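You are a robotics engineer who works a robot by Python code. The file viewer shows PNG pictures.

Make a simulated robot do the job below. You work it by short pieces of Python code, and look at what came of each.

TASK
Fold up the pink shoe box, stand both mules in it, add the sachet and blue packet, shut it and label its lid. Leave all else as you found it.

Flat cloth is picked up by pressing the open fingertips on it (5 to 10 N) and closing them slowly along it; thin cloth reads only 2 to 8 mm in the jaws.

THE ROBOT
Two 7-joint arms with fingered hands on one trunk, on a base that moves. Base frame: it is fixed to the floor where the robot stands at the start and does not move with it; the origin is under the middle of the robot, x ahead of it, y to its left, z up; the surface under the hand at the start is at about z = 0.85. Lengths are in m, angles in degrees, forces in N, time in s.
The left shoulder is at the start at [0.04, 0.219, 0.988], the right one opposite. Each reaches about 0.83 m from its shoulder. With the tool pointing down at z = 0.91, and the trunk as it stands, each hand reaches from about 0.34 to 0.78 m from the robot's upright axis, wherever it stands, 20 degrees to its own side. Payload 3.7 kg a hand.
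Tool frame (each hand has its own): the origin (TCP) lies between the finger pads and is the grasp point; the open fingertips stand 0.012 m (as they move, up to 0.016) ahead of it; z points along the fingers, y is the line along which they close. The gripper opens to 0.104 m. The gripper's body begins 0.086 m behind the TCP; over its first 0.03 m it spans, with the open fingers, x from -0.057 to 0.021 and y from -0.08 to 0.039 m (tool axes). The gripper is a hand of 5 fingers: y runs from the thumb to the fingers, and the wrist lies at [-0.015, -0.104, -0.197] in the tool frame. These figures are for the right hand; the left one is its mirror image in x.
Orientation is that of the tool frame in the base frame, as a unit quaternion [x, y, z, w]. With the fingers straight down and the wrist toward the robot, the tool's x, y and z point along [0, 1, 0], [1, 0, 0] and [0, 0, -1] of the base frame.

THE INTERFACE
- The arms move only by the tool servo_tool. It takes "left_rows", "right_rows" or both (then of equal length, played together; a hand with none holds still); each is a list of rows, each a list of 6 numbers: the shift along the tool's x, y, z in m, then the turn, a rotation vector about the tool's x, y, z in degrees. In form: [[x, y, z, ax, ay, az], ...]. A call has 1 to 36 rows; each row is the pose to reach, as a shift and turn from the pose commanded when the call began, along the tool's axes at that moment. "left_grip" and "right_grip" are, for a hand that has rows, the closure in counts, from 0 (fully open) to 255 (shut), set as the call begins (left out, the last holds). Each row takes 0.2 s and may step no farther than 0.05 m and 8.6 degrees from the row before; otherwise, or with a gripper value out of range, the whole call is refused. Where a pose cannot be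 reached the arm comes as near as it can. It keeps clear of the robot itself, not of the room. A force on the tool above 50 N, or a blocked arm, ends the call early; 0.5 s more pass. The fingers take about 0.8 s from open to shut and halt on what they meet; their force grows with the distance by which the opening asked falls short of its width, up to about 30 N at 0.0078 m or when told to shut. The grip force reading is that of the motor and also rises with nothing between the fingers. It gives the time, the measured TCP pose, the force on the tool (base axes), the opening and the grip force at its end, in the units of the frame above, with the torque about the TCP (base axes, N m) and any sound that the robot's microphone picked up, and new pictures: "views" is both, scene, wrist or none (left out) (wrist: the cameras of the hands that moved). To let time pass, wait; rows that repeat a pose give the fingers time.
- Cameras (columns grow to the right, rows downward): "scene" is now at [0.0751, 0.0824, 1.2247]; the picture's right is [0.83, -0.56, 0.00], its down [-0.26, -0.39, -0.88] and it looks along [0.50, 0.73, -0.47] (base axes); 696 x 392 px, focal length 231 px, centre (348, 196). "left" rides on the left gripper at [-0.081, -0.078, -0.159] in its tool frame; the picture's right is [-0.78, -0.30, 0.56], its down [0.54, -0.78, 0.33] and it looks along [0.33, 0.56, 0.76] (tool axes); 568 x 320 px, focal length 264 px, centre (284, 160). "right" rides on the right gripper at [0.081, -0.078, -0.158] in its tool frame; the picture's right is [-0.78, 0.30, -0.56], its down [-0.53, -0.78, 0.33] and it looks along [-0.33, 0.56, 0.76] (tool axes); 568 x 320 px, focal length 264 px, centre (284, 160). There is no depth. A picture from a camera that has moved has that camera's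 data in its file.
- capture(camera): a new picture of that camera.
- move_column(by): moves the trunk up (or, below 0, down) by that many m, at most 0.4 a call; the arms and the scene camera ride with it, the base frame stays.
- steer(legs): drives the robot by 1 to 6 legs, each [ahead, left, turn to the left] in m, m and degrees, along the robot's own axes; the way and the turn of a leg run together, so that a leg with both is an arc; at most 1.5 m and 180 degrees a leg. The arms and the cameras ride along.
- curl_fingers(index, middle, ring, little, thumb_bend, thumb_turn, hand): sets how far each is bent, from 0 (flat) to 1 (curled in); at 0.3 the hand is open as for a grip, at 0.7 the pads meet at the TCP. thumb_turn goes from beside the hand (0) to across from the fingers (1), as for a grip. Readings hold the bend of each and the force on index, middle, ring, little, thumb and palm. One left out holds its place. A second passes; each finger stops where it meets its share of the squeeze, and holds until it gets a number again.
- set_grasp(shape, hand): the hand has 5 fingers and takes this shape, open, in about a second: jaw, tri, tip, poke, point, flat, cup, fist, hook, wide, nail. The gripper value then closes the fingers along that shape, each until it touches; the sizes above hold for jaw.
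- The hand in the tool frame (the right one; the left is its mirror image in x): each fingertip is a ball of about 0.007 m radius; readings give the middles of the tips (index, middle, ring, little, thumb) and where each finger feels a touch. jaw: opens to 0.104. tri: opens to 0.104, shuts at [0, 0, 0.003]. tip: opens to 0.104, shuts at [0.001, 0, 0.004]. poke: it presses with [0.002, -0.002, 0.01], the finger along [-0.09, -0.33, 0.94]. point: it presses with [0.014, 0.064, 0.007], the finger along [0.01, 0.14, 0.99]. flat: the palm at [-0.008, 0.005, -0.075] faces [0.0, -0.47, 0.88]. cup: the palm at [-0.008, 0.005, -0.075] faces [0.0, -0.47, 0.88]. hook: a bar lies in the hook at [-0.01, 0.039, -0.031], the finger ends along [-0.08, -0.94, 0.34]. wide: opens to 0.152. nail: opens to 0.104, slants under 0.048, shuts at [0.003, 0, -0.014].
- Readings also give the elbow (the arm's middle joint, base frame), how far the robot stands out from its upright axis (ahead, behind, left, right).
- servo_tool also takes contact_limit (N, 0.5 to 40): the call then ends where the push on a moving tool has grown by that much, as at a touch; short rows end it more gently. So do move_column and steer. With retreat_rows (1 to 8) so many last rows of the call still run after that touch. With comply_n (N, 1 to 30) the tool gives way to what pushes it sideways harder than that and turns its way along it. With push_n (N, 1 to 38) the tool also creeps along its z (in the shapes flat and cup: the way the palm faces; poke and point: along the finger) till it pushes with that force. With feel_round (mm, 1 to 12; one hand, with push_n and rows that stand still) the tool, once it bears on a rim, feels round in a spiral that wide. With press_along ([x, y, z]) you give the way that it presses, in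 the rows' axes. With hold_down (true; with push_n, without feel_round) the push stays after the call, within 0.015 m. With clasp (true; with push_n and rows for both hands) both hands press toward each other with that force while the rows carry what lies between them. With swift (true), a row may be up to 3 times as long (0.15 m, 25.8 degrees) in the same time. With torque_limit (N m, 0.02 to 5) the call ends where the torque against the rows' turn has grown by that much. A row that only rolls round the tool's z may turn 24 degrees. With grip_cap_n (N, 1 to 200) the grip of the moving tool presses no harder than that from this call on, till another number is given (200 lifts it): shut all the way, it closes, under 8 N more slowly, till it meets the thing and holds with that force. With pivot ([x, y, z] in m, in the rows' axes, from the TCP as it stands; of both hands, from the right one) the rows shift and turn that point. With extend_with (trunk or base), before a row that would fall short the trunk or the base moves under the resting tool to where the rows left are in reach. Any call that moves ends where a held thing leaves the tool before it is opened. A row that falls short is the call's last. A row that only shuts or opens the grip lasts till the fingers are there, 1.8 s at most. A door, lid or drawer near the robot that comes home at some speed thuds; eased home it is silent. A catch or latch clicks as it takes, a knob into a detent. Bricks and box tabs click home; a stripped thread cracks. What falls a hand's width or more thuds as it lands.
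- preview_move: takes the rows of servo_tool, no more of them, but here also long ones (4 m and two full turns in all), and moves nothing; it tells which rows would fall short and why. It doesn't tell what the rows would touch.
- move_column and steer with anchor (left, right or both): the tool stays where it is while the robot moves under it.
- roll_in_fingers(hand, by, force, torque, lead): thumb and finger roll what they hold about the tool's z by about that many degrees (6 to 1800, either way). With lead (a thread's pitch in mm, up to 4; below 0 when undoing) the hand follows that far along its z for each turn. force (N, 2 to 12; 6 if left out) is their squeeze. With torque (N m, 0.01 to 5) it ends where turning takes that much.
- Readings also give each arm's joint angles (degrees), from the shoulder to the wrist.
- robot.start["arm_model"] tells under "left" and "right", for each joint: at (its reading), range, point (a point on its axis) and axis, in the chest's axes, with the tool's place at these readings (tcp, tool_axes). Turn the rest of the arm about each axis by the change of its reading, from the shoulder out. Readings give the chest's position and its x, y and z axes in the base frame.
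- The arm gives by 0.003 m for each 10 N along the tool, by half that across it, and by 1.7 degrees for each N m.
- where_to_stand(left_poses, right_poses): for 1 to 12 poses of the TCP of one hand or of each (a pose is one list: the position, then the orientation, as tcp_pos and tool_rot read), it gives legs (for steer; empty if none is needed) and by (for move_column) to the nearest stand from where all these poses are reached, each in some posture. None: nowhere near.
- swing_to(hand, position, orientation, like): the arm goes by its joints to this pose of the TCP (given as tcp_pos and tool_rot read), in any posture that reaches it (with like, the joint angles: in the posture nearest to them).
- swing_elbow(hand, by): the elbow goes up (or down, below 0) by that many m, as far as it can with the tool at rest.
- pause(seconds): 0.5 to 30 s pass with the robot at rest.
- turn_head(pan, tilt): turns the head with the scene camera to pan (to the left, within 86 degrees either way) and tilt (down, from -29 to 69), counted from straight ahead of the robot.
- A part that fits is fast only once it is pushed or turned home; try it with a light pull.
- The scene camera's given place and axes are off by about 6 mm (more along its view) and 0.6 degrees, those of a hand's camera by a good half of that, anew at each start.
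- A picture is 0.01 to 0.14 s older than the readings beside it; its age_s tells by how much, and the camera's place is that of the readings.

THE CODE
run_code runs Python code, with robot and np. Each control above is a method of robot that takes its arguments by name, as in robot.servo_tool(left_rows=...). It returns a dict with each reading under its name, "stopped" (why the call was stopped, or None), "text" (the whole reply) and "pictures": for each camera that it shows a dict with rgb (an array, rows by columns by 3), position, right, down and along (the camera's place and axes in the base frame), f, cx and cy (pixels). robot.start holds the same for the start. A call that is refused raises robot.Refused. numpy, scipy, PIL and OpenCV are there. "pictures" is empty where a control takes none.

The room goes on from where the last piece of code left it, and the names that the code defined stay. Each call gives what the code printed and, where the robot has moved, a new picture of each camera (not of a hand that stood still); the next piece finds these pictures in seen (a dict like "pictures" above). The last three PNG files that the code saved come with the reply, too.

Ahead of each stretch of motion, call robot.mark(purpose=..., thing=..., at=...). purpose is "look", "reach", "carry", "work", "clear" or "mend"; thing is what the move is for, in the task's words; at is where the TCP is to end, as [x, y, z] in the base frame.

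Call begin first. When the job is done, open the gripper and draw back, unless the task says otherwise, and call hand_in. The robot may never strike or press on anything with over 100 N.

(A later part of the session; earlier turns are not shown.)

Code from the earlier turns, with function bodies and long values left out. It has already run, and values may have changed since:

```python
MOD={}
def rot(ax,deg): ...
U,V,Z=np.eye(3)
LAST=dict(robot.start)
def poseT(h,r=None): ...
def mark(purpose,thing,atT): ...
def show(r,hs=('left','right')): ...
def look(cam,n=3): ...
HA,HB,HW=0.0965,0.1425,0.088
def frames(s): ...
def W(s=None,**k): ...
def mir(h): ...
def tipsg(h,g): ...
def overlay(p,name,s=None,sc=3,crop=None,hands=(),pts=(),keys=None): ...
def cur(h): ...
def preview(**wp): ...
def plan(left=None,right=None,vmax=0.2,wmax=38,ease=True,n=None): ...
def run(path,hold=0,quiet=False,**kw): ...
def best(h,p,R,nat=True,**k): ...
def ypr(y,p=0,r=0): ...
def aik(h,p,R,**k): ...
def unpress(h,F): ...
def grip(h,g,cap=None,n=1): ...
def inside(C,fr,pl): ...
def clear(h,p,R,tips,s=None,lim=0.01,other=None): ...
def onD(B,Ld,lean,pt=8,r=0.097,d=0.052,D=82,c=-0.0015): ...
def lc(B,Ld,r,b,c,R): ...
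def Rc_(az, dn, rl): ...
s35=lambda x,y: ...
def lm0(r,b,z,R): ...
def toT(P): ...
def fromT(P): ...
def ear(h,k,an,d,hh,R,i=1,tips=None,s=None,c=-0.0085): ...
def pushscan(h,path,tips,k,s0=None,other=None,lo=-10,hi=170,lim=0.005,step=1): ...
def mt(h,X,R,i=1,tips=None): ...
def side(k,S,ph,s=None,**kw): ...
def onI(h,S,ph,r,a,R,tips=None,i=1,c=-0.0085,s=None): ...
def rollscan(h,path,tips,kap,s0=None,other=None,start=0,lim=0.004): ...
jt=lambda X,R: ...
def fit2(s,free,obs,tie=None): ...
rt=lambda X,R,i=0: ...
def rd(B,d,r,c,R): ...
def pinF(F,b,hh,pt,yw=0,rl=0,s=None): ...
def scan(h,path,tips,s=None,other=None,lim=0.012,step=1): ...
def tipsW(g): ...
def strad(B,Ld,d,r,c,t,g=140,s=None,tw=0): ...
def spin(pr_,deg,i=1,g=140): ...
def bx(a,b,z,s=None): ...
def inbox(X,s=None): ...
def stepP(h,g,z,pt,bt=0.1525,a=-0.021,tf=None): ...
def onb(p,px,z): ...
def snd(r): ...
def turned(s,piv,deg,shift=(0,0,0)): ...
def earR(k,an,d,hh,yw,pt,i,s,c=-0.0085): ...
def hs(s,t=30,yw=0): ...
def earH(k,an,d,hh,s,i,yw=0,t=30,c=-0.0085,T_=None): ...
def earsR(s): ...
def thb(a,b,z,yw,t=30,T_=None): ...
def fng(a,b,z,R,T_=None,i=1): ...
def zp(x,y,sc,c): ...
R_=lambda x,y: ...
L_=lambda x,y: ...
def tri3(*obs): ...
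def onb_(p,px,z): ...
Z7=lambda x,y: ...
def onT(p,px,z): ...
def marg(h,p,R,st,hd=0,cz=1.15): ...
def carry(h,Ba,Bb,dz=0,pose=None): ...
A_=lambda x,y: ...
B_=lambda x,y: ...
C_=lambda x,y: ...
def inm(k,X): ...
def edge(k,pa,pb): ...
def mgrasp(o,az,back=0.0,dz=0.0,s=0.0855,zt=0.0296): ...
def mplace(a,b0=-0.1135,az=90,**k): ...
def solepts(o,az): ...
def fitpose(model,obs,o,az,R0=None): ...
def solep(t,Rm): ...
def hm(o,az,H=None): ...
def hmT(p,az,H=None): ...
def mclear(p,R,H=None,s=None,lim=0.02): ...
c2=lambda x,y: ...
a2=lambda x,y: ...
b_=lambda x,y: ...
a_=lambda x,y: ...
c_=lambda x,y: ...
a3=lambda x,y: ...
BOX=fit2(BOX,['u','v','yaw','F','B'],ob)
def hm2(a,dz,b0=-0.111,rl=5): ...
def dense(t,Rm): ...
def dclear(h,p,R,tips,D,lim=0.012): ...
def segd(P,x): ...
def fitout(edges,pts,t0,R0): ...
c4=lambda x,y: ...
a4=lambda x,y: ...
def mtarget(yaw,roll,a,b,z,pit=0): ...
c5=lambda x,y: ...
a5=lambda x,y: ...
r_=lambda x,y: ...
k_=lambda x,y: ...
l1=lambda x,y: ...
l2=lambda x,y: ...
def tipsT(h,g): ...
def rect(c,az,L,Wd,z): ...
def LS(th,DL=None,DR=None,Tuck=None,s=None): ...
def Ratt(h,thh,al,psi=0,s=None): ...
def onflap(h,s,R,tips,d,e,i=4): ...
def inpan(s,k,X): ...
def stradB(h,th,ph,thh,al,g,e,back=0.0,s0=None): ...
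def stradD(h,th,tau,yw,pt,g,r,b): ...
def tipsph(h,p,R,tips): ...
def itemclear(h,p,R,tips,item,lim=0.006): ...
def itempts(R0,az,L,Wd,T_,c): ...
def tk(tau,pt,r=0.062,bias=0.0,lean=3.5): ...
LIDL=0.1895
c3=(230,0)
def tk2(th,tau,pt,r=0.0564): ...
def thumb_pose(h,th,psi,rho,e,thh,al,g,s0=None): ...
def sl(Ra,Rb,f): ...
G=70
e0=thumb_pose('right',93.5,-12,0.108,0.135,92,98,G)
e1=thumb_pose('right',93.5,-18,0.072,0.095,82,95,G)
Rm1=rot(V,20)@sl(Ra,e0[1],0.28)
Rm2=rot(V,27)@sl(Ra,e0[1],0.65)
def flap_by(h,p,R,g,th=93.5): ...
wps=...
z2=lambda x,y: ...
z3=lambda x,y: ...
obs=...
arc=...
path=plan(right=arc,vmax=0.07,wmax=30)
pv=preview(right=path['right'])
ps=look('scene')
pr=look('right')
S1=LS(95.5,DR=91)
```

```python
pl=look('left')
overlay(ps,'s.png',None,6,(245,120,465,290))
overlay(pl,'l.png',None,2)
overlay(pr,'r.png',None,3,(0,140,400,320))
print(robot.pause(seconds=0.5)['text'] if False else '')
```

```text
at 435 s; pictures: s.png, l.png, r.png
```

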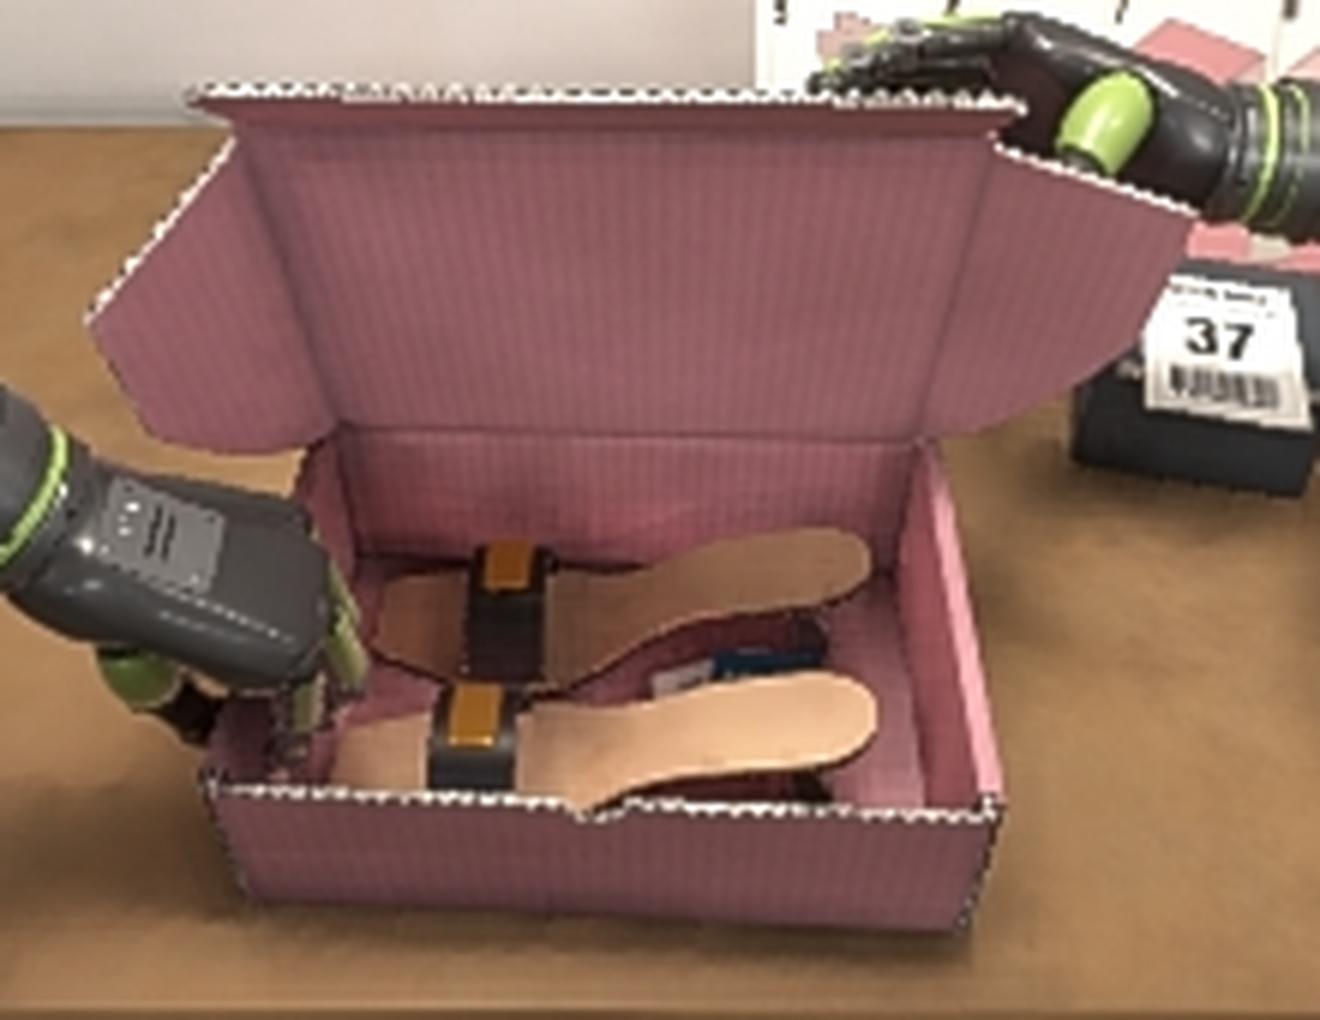

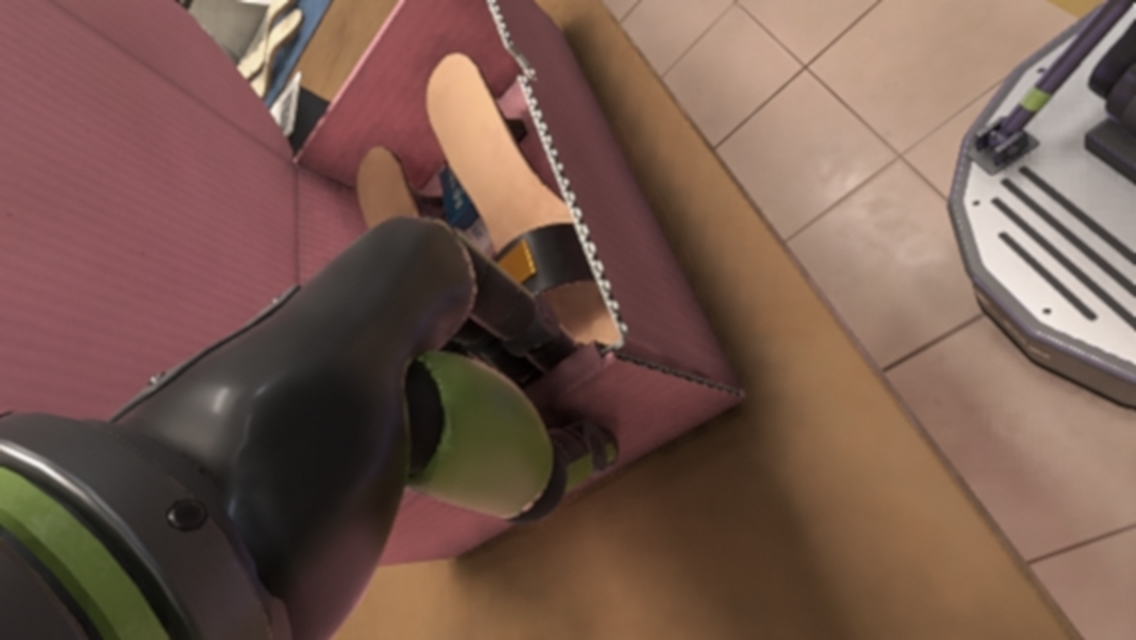

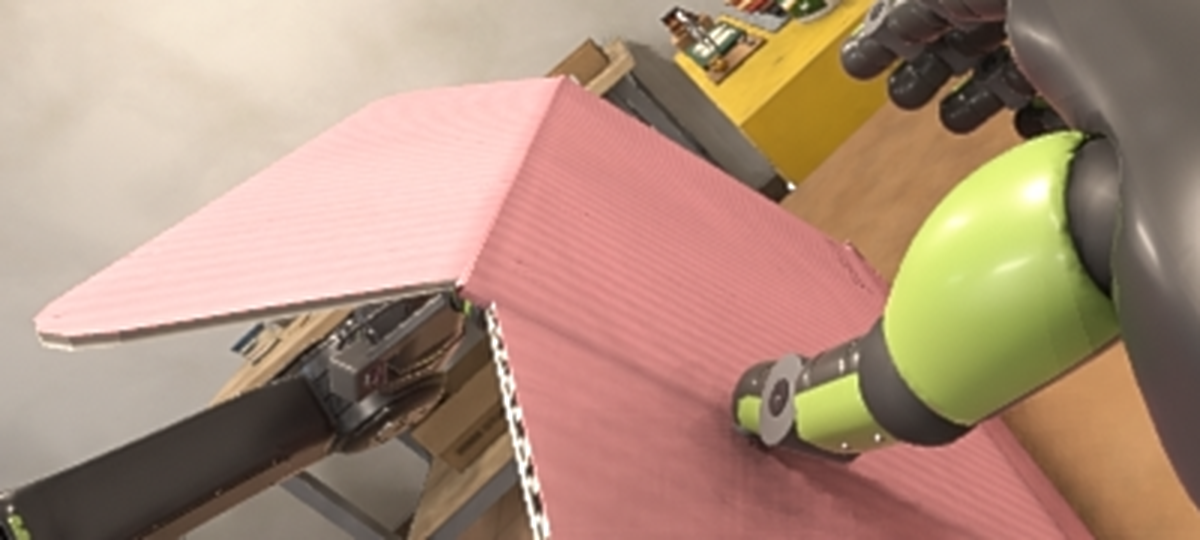

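```python
z6=lambda x,y:zp(x,y,6,(245,120));zr=lambda x,y:zp(x,y,3,(0,140))
print(HA,HB,HW)
obs=[(ps,z6(246,898),'F',(0,0.141)),(ps,z6(966,933),'F',(0,-0.141)),(ps,z6(210,787),'F',(HW,0.139)),(ps,z6(995,816),'F',(HW,-0.139)),
 (ps,z6(345,424),'Lid',(0,0.1315)),(ps,z6(920,437),'Lid',(0,-0.1315)),(ps,z6(238,124),'Lid',(LIDL,0.1315)),(ps,z6(994,133),'Lid',(LIDL,-0.1315)),
 (ps,z6(88,322),'DL',(0.08,0.154)),(ps,z6(1195,214),'DR',(0.08,0.154)),(ps,z6(140,425),'DL',(0.08,0.081)),(ps,z6(1138,340),'DR',(0.08,0.081)),(ps,z6(600,99),'Tuck',(0.081,-0.1,0.081,0.1)),
 (pr,zr(460,287),'Tuck',(0,-0.127)),(pr,zr(563,78),'Tuck',(0,0.127)),(pr,zr(36,325),'Tuck',(0.081,-0.111)),(pr,zr(543,535),'DR',(0,0.182,0.08,0.154)),
 (pl,z2(742,395),'F',(0,0.141)),(pl,z2(296,162),'Lid',(0,-0.1315))]
S1=fit2(LS(75,DR=10),['u','v','yaw','Lid','Tuck','DR','DL'],obs);print(180-S1['B']-S1['Lid'])
overlay(ps,'s.png',S1,3,(230,0,520,290))
overlay(pr,'r.png',S1,2)
overlay(pl,'l.png',S1,2)
p,R=poseT('right');Xt=p+R@np.array(LAST['right_fingertips'][4]);print(inpan(S1,'Lid',Xt),inpan(S1,'DR',Xt))
```

```text
0.0965 0.1425 0.088
{'u': 0.5473, 'v': 0.1077, 'yaw': -3.4655, 'Lid': 17.9755, 'Tuck': 38.4834, 'DR': 2.2598, 'DL': 49.1484} res [ 0.5  0.7 -2.5  1.3 -0.7  0.3 -1.4  2.1 -0.2 -0.6 -1.5  0.8  0.7 -0.8  0.8  1.2 -0.4 -1.5  1.4  1.8  1.6  0.5  0.7  1.2 -1.   2.6  1.5  0.9 -0.7
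 -1.5  0.7  1.1  1.  -0.2 -0.2  3.2]
74.94279735747041
[ 0.1263 -0.1322 -0.0104] [ 0.0003  0.1263 -0.0104]
at 435 s; pictures: s.png, r.png, l.png
```

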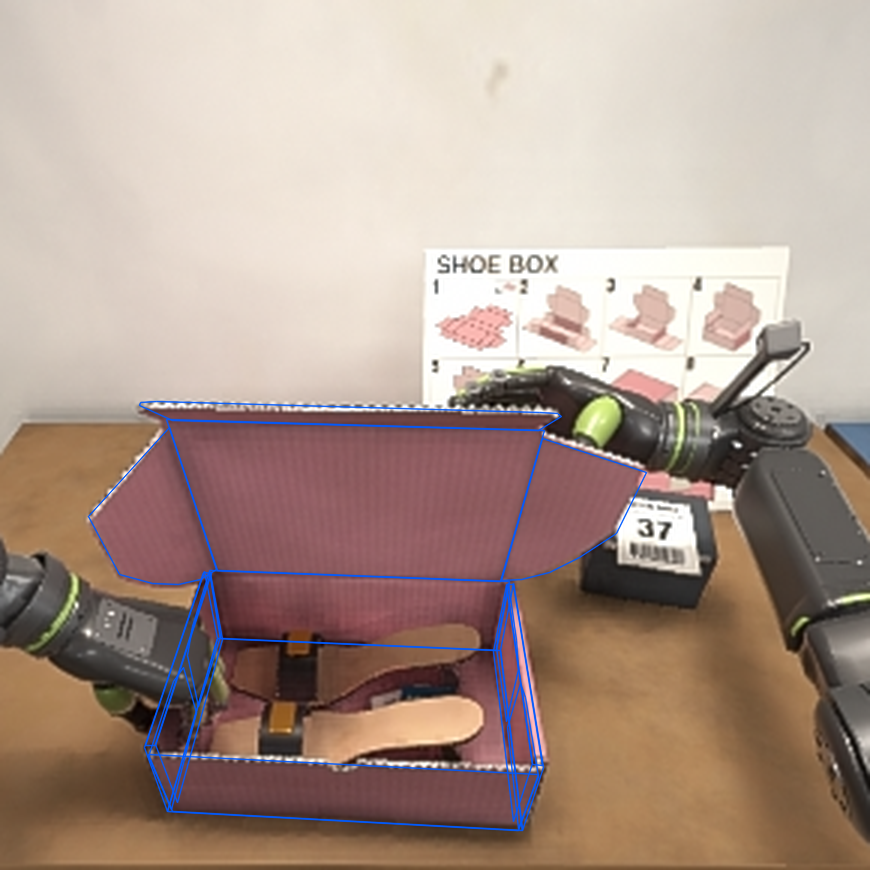

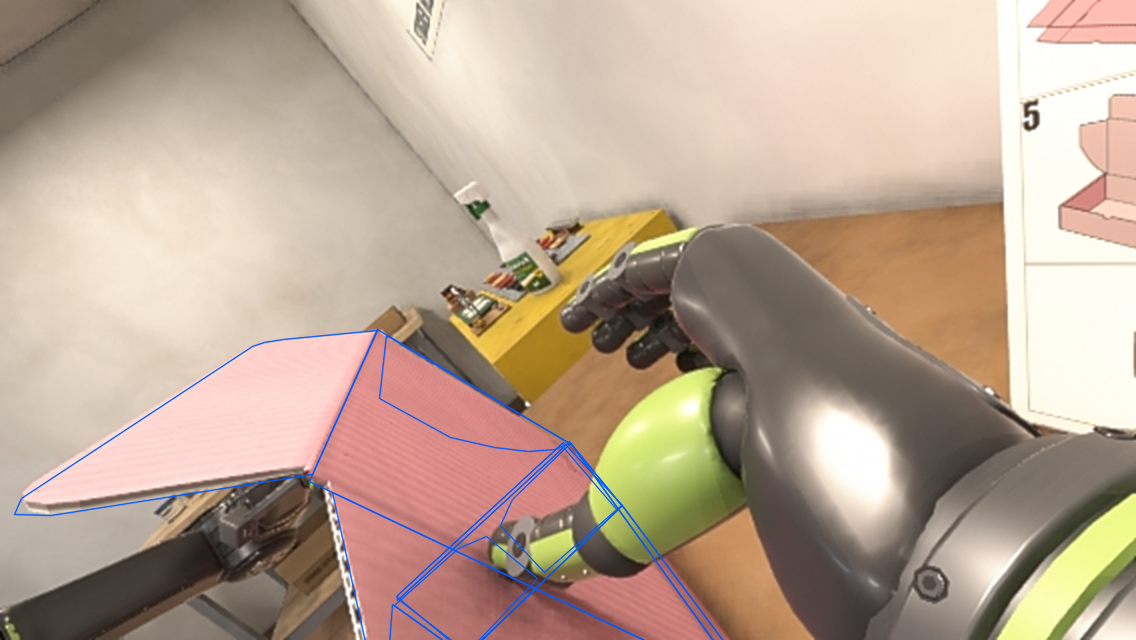

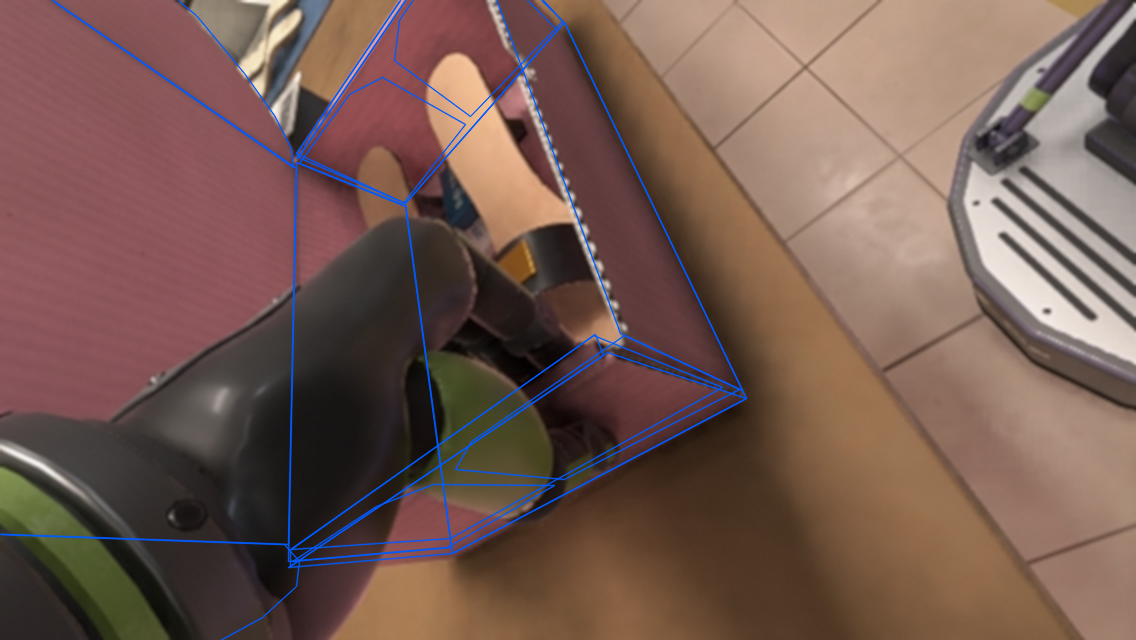

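```python
BOX.update({k:S1[k] for k in('u','v','yaw','Lid','DR','DL')});BOX['Tuck']=41
def pinchF(h,th,ph,rho,kap,d=0.058,e=0.143,s0=None,off=(0,-0.006,0.003)):
    s=LS(th,ph,ph,s=s0);o,ed,ee,n=frames(s)['D'+h[0].upper()]
    z0,y0=-ed,-n;zk=z0*np.cos(np.radians(kap))-ee*np.sin(np.radians(kap))
    c,sn=np.cos(np.radians(rho)),np.sin(np.radians(rho));z=c*zk+sn*y0;y=c*y0-sn*zk;R=np.c_[np.cross(y,z),y,z]
    return o+d*ed+e*ee-0.001*n-R@np.array(off),R
TS=np.array([[0.0075,0.002,0.0038],[-0.0088,0.0025,0.0015],[-0.0271,0.0027,-0.0003],[-0.0406,0.0043,-0.0124],[0.0011,-0.0113,0.0027]])
print([l for l in LAST['text'].split('\n') if 'trunk' in l or 'chest' in l])
for a in[(84,0,28,10),(88,20,25,10),(92,45,22,12),(92,70,10,15),(92,96,-12,18),(92,96,0,18),(70,96,-15,35),(55,96,-15,45),(45,96,-15,55),(45,96,-15,65),(40,96,-15,65)]:
    p,R=pinchF('right',*a);s=LS(a[0],96,a[1]);c={k:v for k,v in clear('right',p,R,TS,s,0.015).items() if not k.endswith('DR')}
    print(a,p.round(3),R[:,2].round(2),best('right',p,R),c)
```

```text
['trunk travel left (down, up): [-0.388, 0.083]', 'chest position: [0.0104, 0.1206, 1.149]', 'chest axes: [[0.9069, 0.4214, -0.0013], [-0.4214, 0.9069, 0.0008], [0.0015, -0.0002, 1.0]]']
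(84, 0, 28, 10) [ 0.626 -0.092  1.084] [ 0.53  0.84 -0.1 ] (28, array([ 23.,  45., -15., 116.,  31., -29., 100.]), array([ 0.2 , -0.34,  0.94])) {}
(88, 20, 25, 10) [ 0.615 -0.089  1.084] [ 0.75  0.65 -0.13] (17, array([ 22.,  34., -16., 127.,   2., -55., 116.]), array([ 0.21, -0.29,  0.91])) {}
(92, 45, 22, 12) [ 0.602 -0.076  1.086] [ 0.92  0.32 -0.22] (14, array([ 26.,  10., -24., 130., -30., -84., 110.]), array([ 0.25, -0.17,  0.88])) {}
(92, 70, 10, 15) [ 0.588 -0.054  1.086] [ 0.95  0.1  -0.29] (13, array([ 126.,   16., -133.,  125.,   47., -102., -143.]), array([ 0.36, -0.19,  1.32])) {}
(92, 96, -12, 18) [ 0.585 -0.028  1.086] [ 0.94  0.05 -0.34] (16, array([ 129.,    9., -131.,  119.,   61.,  -98., -139.]), array([ 0.35, -0.15,  1.34])) {}
(92, 96, 0, 18) [ 0.584 -0.027  1.086] [ 0.93 -0.16 -0.34] (-1, None, None) {}
(70, 96, -15, 35) [ 0.535 -0.025  1.055] [ 0.96  0.12 -0.24] (3, array([ 119.,   10., -128.,  130.,   52., -112., -126.]), array([ 0.38, -0.16,  1.29])) {}
(55, 96, -15, 45) [ 0.509 -0.023  1.024] [ 0.98  0.13 -0.15] (8, array([  22.,   10.,  -53.,  132.,  -59., -107.,  137.]), array([ 0.23, -0.15,  0.86])) {}
(45, 96, -15, 55) [ 0.497 -0.022  1.   ] [ 0.98  0.14 -0.15] (11, array([ 12.,   8., -51., 133., -63., -99., 138.]), array([ 0.18, -0.15,  0.84])) {'lit>SR': 12, 'lit_tip>SR': 11, 'lit>TR': 12, 'lit_tip>TR': 11, 'lit_tip>IR': 12}
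(45, 96, -15, 65) [ 0.497 -0.022  1.001] [ 0.94  0.16 -0.31] (1, array([ 112.,    8., -129.,  135.,   52., -114., -117.]), array([ 0.4 , -0.15,  1.26])) {}
(40, 96, -15, 65) [ 0.492 -0.022  0.988] [ 0.96  0.16 -0.23] (10, array([  13.,    8.,  -51.,  134.,  -59., -103.,  136.]), array([ 0.18, -0.15,  0.84])) {'lit>FR': 10, 'lit_tip>FR': 5, 'ring>SR': 14, 'ring_tip>SR': 11, 'lit>SR': 4, 'lit_tip>SR': 1, 'ring>TR': 14, 'ring_tip>TR': 11, 'lit>TR': 4, 'lit_tip>TR': 1, 'ring_tip>IR': 12, 'lit>IR': 10, 'lit_tip>IR': 1}
at 435 s; pictures: none, as the robot has not moved
```

```python
print(MOD['right']['rng'])
def bestn(h,p,R,st=None,cz=1.15):
    k={} if st is None else dict(chest=[st[0],st[1],cz],hd=0)
    Q,EL=aik(h,p,R,**k)
    if len(Q):
        ok=(Q[:,1]<100)&(Q[:,1]>8)&(Q[:,5]<0)&(Q[:,0]<100)&(np.abs(Q[:,2])<100);Q,EL=Q[ok],EL[ok]
    if not len(Q):return -1
    m=MOD[h]['rng'];mg=np.minimum(Q-m[:,0],m[:,1]-Q);return int(mg.min(1).max())
print(toT(LAST['chest position']) if 'chest position' in LAST else [k for k in LAST if 'chest' in k])
sts=[((0.053+0.007,0.105),1.15),((0.06,0.105),1.22),((0.0,0.105),1.15),((0.0,0.105),1.22),((-0.05,0.105),1.15)]
for h in('right','left'):
  for a in[(84,0,28,10),(90,45,22,12),(92,70,5,15),(92,96,-20,18),(92,96,-32,18),(70,96,-20,35),(70,96,-32,35),(45,96,-20,55),(45,96,-32,55),(45,96,-32,70)]:
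    p,R=pinchF(h,*a);print(h,a,(p+R@(np.array([-0.015,-0.104,-0.197])*mir(h))).round(3),[bestn(h,p,R,*s) for s in sts])
```

```text
[[ -66.  170.]
 [ -23.  147.]
 [-147.  147.]
 [   2.  144.]
 [-164.  164.]
 [-115.  115.]
 [-172.  172.]]
[0.0604 0.1049 1.149 ]
right (84, 0, 28, 10) [ 0.435 -0.207  1.072] [27, 32, 41, 46, 54]
right (90, 45, 22, 12) [ 0.376 -0.043  1.1  ] [13, 17, 25, 29, 37]
right (92, 70, 5, 15) [0.378 0.009 1.128] [10, 19, 18, 27, 25]
right (92, 96, -20, 18) [0.381 0.037 1.147] [-1, 12, 8, 16, 14]
right (92, 96, -32, 18) [ 0.374 -0.009  1.147] [11, 15, 20, 28, 25]
right (70, 96, -20, 35) [0.326 0.038 1.099] [2, 15, 10, 23, 16]
right (70, 96, -32, 35) [ 0.319 -0.008  1.097] [4, 9, 15, 20, 26]
right (45, 96, -20, 55) [0.283 0.035 1.027] [8, 16, 17, 20, 26]
right (45, 96, -32, 55) [ 0.277 -0.011  1.023] [2, 11, 12, 20, 21]
right (45, 96, -32, 70) [ 0.29  -0.017  1.079] [-1, 5, 10, 15, 20]
left (84, 0, 28, 10) [0.474 0.433 1.072] [37, 42, 52, 57, 65]
left (90, 45, 22, 12) [0.396 0.278 1.1  ] [15, 20, 29, 32, 41]
left (92, 70, 5, 15) [0.391 0.226 1.128] [16, 19, 28, 32, 33]
left (92, 96, -20, 18) [0.391 0.198 1.147] [9, 20, 17, 26, 25]
left (92, 96, -32, 18) [0.389 0.244 1.147] [14, 16, 27, 29, 34]
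left (70, 96, -20, 35) [0.336 0.204 1.099] [8, 13, 20, 24, 27]
left (70, 96, -32, 35) [0.334 0.25  1.097] [4, 9, 16, 21, 27]
left (45, 96, -20, 55) [0.294 0.212 1.027] [5, 14, 15, 23, 25]
left (45, 96, -32, 55) [0.293 0.258 1.023] [2, 11, 13, 21, 22]
left (45, 96, -32, 70) [0.307 0.262 1.079] [-1, 6, 11, 16, 21]
at 435 s; pictures: none, as the robot has not moved
```

```python
unpress('left',15)
pL,RL=cur('left');print(pL,poseT('left')[0])
Bn=W(BOX,u=BOX['u']+0.07,yaw=-1.0)
pp,Rp=pinchF('right',84,0,27,10,s0=Bn);pre=(pp-0.055*Rp[:,2],Rp);print(pp,pre[0])
pR,RR=cur('right')
pL0=np.array([*poseT('left')[0][:2],poseT('left')[0][2]-0.0008])
wr=[(np.array([0.690,-0.055,1.078]),sl(RR,Rp,0.25)),(np.array([0.705,-0.125,1.082]),sl(RR,Rp,0.55)),(np.array([0.690,-0.160,1.086]),sl(RR,Rp,0.8)),(pre[0]+np.array([0.004,-0.016,0]),Rp),pre]
wl=[(pL0,RL),(pL0+np.array([0.004,0,0]),RL),(pL0+np.array([0.026,0,0]),rot(Z,1.0)@RL),(pL0+np.array([0.062,0,0]),rot(Z,2.6)@RL),(pL0+np.array([0.07,0,0]),rot(Z,3)@RL)]
path=plan(left=wl,right=wr,vmax=[0.1,0.12,0.07,0.055,0.05],wmax=38)
for i,((p,R),(pl_,Rl_)) in enumerate(zip(path['right'],path['left'])):
    du=pl_[0]-pL0[0];s=LS(min(75+5*i,86),s=W(BOX,u=BOX['u']+du+min(i,2)*0.002,yaw=-3.5+min(i,2)*1))
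    print(i,p.round(3),round(du,3),clear('right',p,R,tipsg('right',G),s,0.025),bestn('right',p,R))
pv=preview(**path)
```

```text
[0.501  0.2449 0.9021] [0.5004 0.2449 0.9065]
[ 0.7048 -0.0887  1.0841] [ 0.6783 -0.1365  1.0899]
0 [ 0.664 -0.014  1.076] 0.0 {'thumb_tip>Lid': 9, 'thumb>DR': 17, 'thumb_tip>DR': 9} 33
1 [ 0.676 -0.029  1.077] 0.0 {'thumb_tip>Lid': 14, 'thumb>DR': 12, 'thumb_tip>DR': 6} 36
2 [ 0.686 -0.046  1.077] 0.0 {'thumb_tip>Lid': 25, 'thumb>DR': 3, 'thumb_tip>DR': 0} 40
3 [ 0.693 -0.065  1.079] 0.0 {'thumb>DR': 6, 'thumb_tip>DR': 4} 43
4 [ 0.7  -0.09  1.08] 0.001 {'thumb>DR': 13, 'thumb_tip>DR': 9} 47
5 [ 0.704 -0.114  1.081] 0.003 {'thumb_tip>DR': 15} 51
6 [ 0.704 -0.132  1.083] 0.006 {'thumb_tip>DR': 21} 53
7 [ 0.699 -0.148  1.084] 0.013 {} 56
8 [ 0.692 -0.159  1.085] 0.022 {} 58
9 [ 0.688 -0.16   1.087] 0.032 {} 59
10 [ 0.686 -0.158  1.088] 0.044 {} 54
11 [ 0.684 -0.155  1.09 ] 0.056 {} 50
12 [ 0.682 -0.151  1.09 ] 0.064 {} 47
13 [ 0.679 -0.142  1.09 ] 0.069 {} 45
14 [ 0.678 -0.136  1.09 ] 0.07 {} 44
every row is in reach
left fingertips at the last pose, as now bent (base frame): [[0.409, 0.46, 0.897], [0.424, 0.466, 0.899], [0.439, 0.474, 0.905], [0.45, 0.481, 0.92], [0.406, 0.479, 0.899]]
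right fingertips at the last pose, as now bent (base frame): [[0.717, 0.166, 1.102], [0.72, 0.164, 1.086], [0.722, 0.158, 1.07], [0.725, 0.142, 1.057], [0.627, 0.169, 1.081]]
at 435 s; pictures: scene
```

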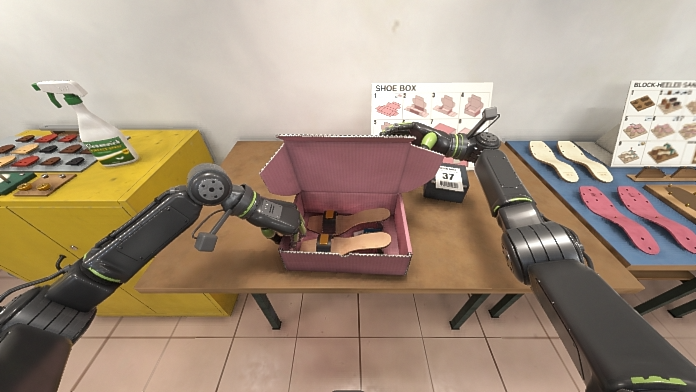

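```python
wr=[(np.array([0.702,-0.05,1.078]),sl(RR,Rp,0.25)),(np.array([0.716,-0.125,1.082]),sl(RR,Rp,0.55)),(np.array([0.695,-0.163,1.086]),sl(RR,Rp,0.8)),(pre[0]+np.array([0.004,-0.018,0]),Rp),(pre[0]+np.array([-0.002,-0.004,0]),Rp)]
path=plan(left=wl,right=wr,vmax=[0.1,0.12,0.08,0.055,0.05],wmax=38)
pv=preview(**path)
if 'every row is in reach' in pv['text']:
    mark('mend','right dust flap of the pink shoe box lid',pre[0])
    r=run(path)
ps=look('scene');pr=look('right');pl=look('left')
S1=LS(84,s=Bn)
overlay(ps,'s.png',S1,6,(245,95,465,285))
overlay(pr,'r.png',S1,2)
overlay(pl,'l.png',S1,2)
```

```text
every row is in reach
left fingertips at the last pose, as now bent (base frame): [[0.409, 0.46, 0.897], [0.424, 0.466, 0.899], [0.439, 0.474, 0.905], [0.45, 0.481, 0.92], [0.406, 0.479, 0.899]]
right fingertips at the last pose, as now bent (base frame): [[0.717, 0.162, 1.102], [0.719, 0.16, 1.086], [0.722, 0.154, 1.07], [0.725, 0.138, 1.057], [0.627, 0.165, 1.081]]
  [left off target by 0.0044 m, 0.4 deg]
t 439.7 stopped None []
  left p [0.5674 0.2478 0.9071] z [ 0.14  0.01 -0.99] y [ 0.06 -1.   -0.  ] F [-5.  -0.4  9.3] open 0.0001 ff [16.9, 4.1, 1.6, 5.8, 28.1, 0.0] q [54.9, 38.4, -45.5, 92.2, 84.4, -79.0, -49.4]
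  right p [ 0.6779 -0.1396  1.0896] z [ 0.49  0.87 -0.1 ] y [ 0.87 -0.47  0.17] F [-0.9  0.4  0.4] open 0.0748 ff [0.1, 0.0, 0.1, 0.0, 0.0, 0.0] q [34.6, 52.0, -24.9, 98.5, 65.2, -17.2, 74.3]
  >> ['left_touch: [[-0.0059, 0.0021, 0.0048], [0.0115, 0.001, 0.0045], [0.0265, 0.0012, -0.0002], [0.0429, -0.0006, -0.012], [-0.0007, -0.0083, 0.0027]]', "left joints allow a turn about the tool's z of: [140.0, -120.0]", "right joints allow a turn about the tool's z of: [160.0, -10.0]"]
at 440 s; pictures: scene, right, left, s.png, r.png, l.png
```

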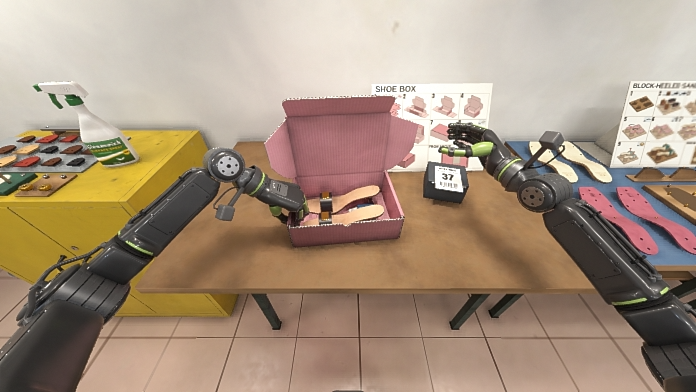

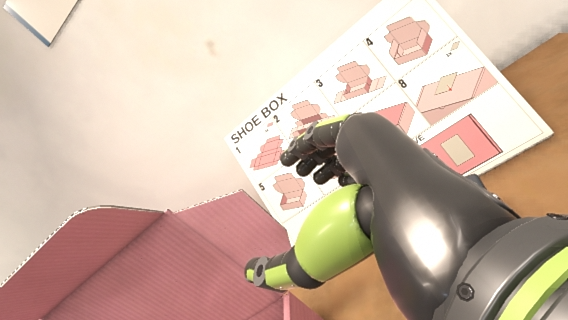

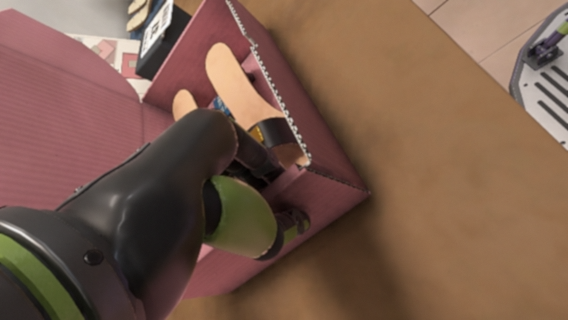

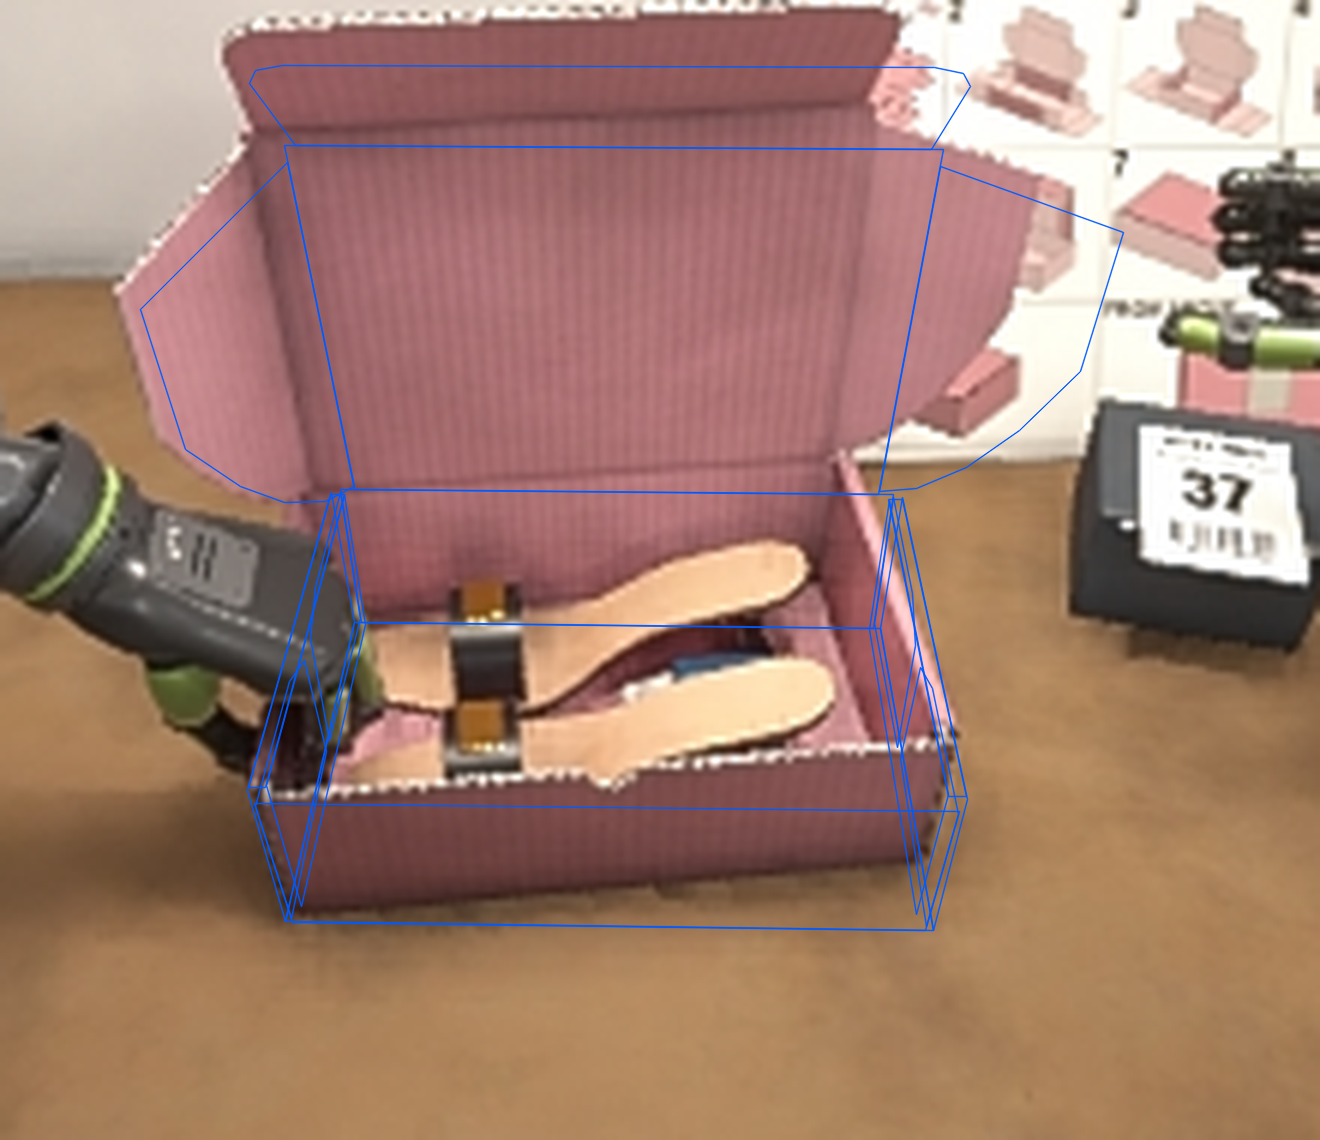

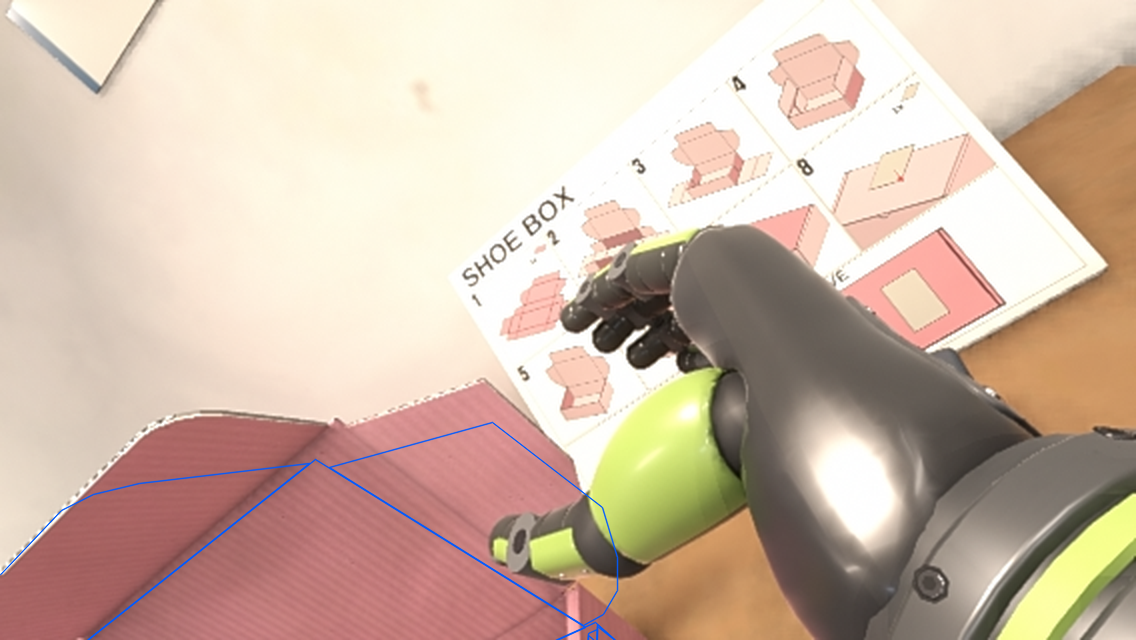

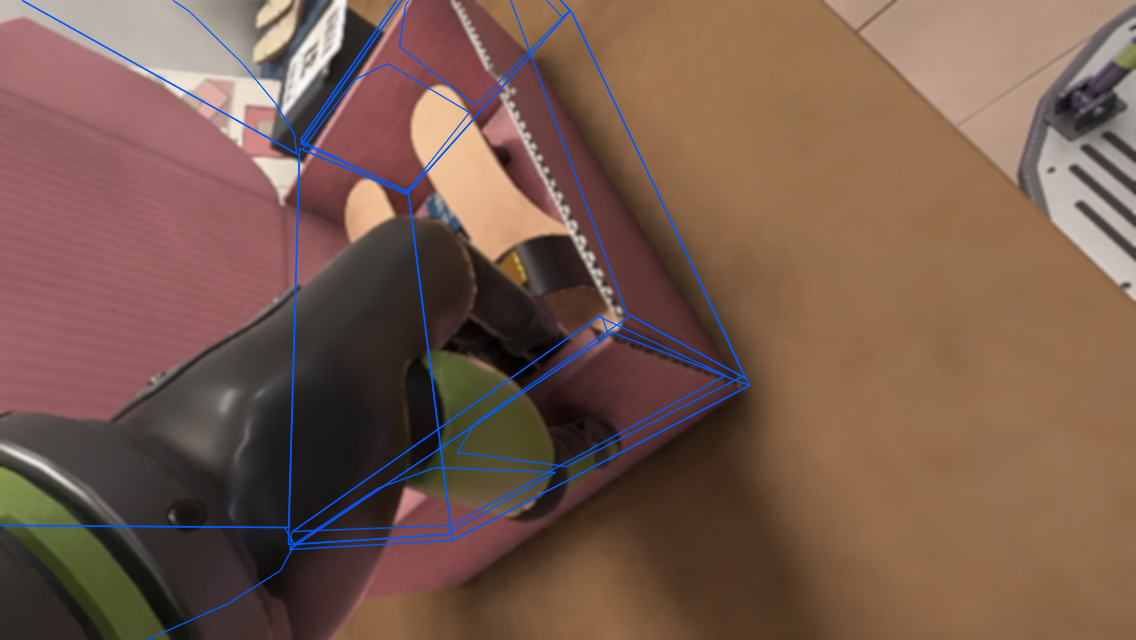

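```python
z6=lambda x,y:zp(x,y,6,(245,95))
obs=[(ps,z6(298,910),'F',(0,0.141)),(ps,z6(922,862),'F',(0,-0.141)),(ps,z6(948,740),'F',(HW,-0.139)),(ps,z6(400,787),'F',(HW,-0.1,HW,0.1)),
 (ps,z6(315,490),'Lid',(0,0.1315)),(ps,z6(832,455),'Lid',(0,-0.1315)),(ps,z6(243,130),'Lid',(LIDL,0.1315)),(ps,z6(877,101),'Lid',(LIDL,-0.1315)),
 (ps,z6(118,291),'DL',(0.08,0.154)),(ps,z6(1038,178),'DR',(0.08,0.154)),(ps,z6(160,437),'DL',(0.08,0.081)),(ps,z6(1012,312),'DR',(0.08,0.081)),(ps,z6(560,14),'Tuck',(0.081,-0.1,0.081,0.1)),
 (pr,z2(336,419),'Lid',(LIDL,-0.1315)),(pr,z2(486,379),'DR',(0.08,0.154)),(pr,z2(573,460),'DR',(0.08,0.081)),(pr,z2(60,505),'Tuck',(0.081,-0.1,0.081,0.1)),(pr,z2(100,620),'Tuck',(0,-0.1,0,0.1)),
 (pl,z2(742,386),'F',(0,0.141)),(pl,z2(284,206),'Lid',(0,-0.1315)),(pl,z2(22,18),'DR',(0.08,0.154))]
S1=fit2(W(LS(88,s=Bn),yaw=6,u=0.63),['u','v','yaw','Lid','Tuck','DR','DL'],obs);print(180-S1['B']-S1['Lid'])
overlay(ps,'s.png',S1,3,(230,0,520,290))
overlay(pr,'r.png',S1,2)
overlay(pl,'l.png',S1,2)
```

```text
{'u': 0.6354, 'v': 0.1182, 'yaw': 5.3499, 'Lid': 4.6058, 'Tuck': 40.0226, 'DR': 0.6926, 'DL': 52.8503} res [-1.2  1.  -1.   0.8 -0.6  1.1 -0.1 -0.3 -0.8 -0.9  0.1 -0.2 -0.8 -0.6 -0.3 -0.1 -0.2  0.5 -1.2  0.1  0.3 -0.5  0.2 -1.  -2.  -0.8 -2.  -1.7 -0.2
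 -1.4  0.6 -0.2 -0.9 -1.  -2.9 -0.8 -4.3 -3.8]
88.31252364799016
at 440 s; pictures: s.png, r.png, l.png
```

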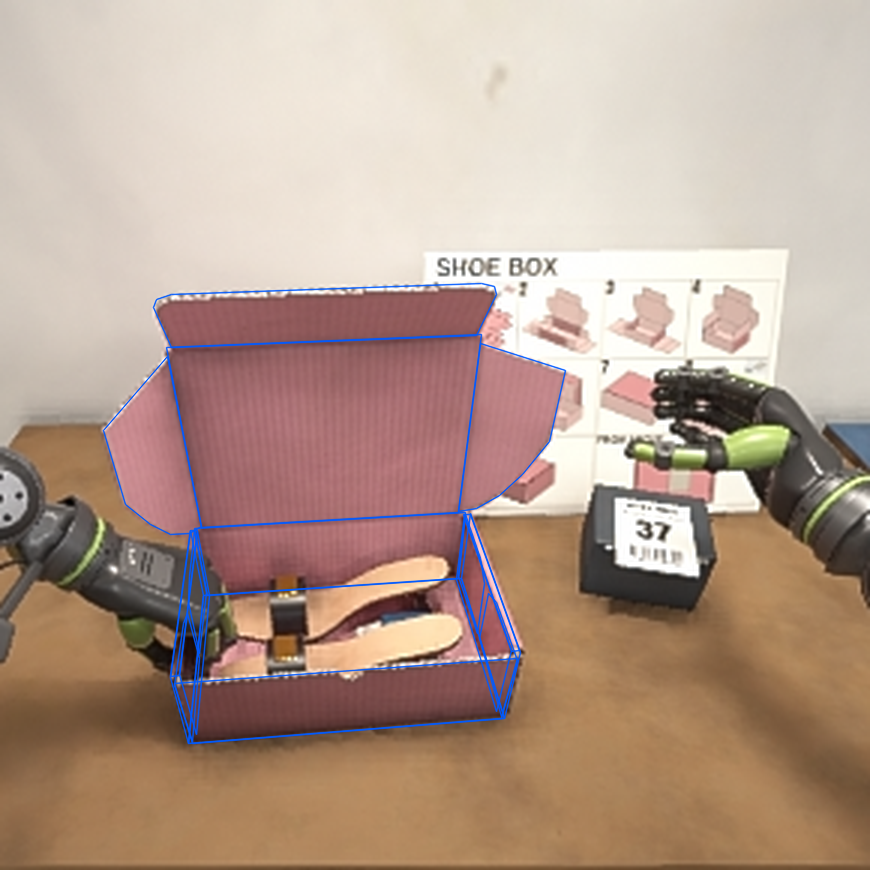

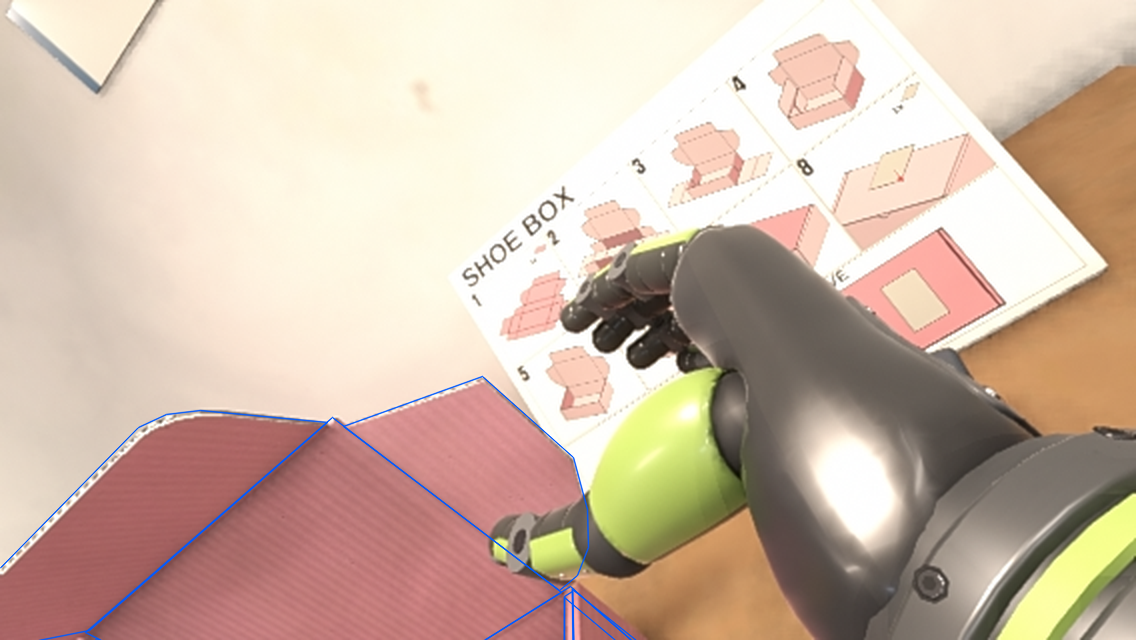

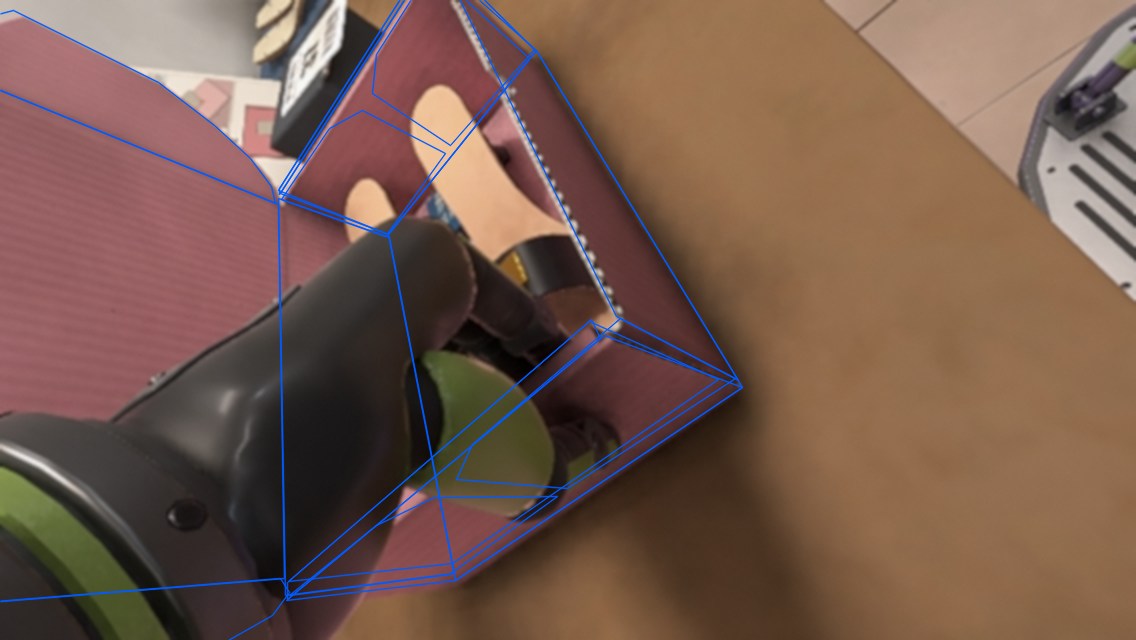

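```python
BOX.update({k:S1[k] for k in('u','v','yaw','Lid','DR','DL','Tuck')})
pp,Rp=pinchF('right',88.3,1,28,16,d=0.058,e=0.140,off=(0,-0.002,0.003))
print(pp,bestn('right',pp,Rp),inpan(BOX,'DR',pp))
mid=(pp-0.035*Rp[:,2]+np.array([0.008,-0.004,0]),sl(cur('right')[1],Rp,0.8))
path=plan(right=[mid,(pp,Rp)],vmax=0.1)
scan('right',path,tipsg('right',110),BOX,lim=0.02)
pv=preview(**path)
if 'every row is in reach' in pv['text']:
    mark('reach','right dust flap of the pink shoe box lid',pp)
    r=run(path,right_grip=110,grip_cap_n=28)
    r=grip('right',255,28)
ps=look('scene');pr=look('right')
overlay(ps,'s.png',BOX,3,(230,0,520,290))
overlay(pr,'r.png',BOX,2)
```

```text
[ 0.7501 -0.0648  1.0813] 62 [ 0.0615  0.141  -0.001 ]
0 [ 0.69  -0.138  1.09 ] {} (array([ 39.,  51., -28.,  95.,  69., -18.,  70.]), 48)
1 [ 0.711 -0.13   1.09 ] {} (array([ 44.,  49., -33.,  90.,  73., -19.,  65.]), 53)
2 [ 0.728 -0.119  1.09 ] {} (array([ 49.,  46., -36.,  86.,  76., -20.,  62.]), 58)
3 [ 0.74  -0.107  1.089] {} (array([ 52.,  44., -38.,  83.,  76., -22.,  60.]), 61)
4 [ 0.746 -0.093  1.089] {} (array([ 53.,  42., -39.,  82.,  74., -23.,  61.]), 62)
5 [ 0.75  -0.074  1.084] {} (array([ 54.,  40., -39.,  81.,  69., -24.,  64.]), 62)
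6 [ 0.75  -0.065  1.081] {} (array([ 54.,  39., -39.,  82.,  67., -24.,  66.]), 61)
every row is in reach
right fingertips at the last pose, as now bent (base frame): [[0.752, 0.266, 1.093], [0.755, 0.262, 1.076], [0.757, 0.254, 1.062], [0.762, 0.237, 1.05], [0.664, 0.26, 1.073]]
t 441.6 stopped None []
  right p [ 0.7515 -0.0644  1.0802] z [ 0.41  0.88 -0.22] y [ 0.91 -0.39  0.15] F [ 0.7  1.1 -0.3] open 0.0587 ff [0.0, 0.1, 0.1, 0.0, 0.2, 0.0] q [53.2, 38.4, -38.3, 81.4, 66.8, -24.1, 65.2]
  >> ['left_touch: [[-0.0056, 0.001, 0.0046], [0.0119, 0.0012, 0.0048], [0.027, 0.0015, 0.0014], [0.0427, -0.0005, -0.0124], [-0.0003, -0.0078, 0.0027]]', "right joints allow a turn about the tool's z of: [110.0, 0.0]"]
t 444.3 stopped None []
  right p [ 0.7507 -0.0623  1.0808] z [ 0.41  0.88 -0.23] y [ 0.91 -0.38  0.15] F [-0.3  2.   1.1] open 0.0001 ff [14.0, 4.2, 3.6, 3.0, 24.2, 0.1] q [53.3, 38.4, -38.5, 81.5, 66.5, -24.3, 65.2]
    27.8 [[0.0046, 0.0029, 0.0035], [-0.0113, 0.0014, 0.0021], [-0.028, 0.0011, 0.0002], [-0.0433, 0.0017, -0.0122], [0.0011, -0.0102, 0.0025]] [[0.0055, -0.0004, 0.0021], [-0.011, -0.0021, 0.0005], [-0.0273, -0.0036, -0.001], [-0.0422, -0.002, -0.0104], [0.0002, -0.0062, 0.0038]]
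at 444 s; pictures: scene, right, s.png, r.png
```

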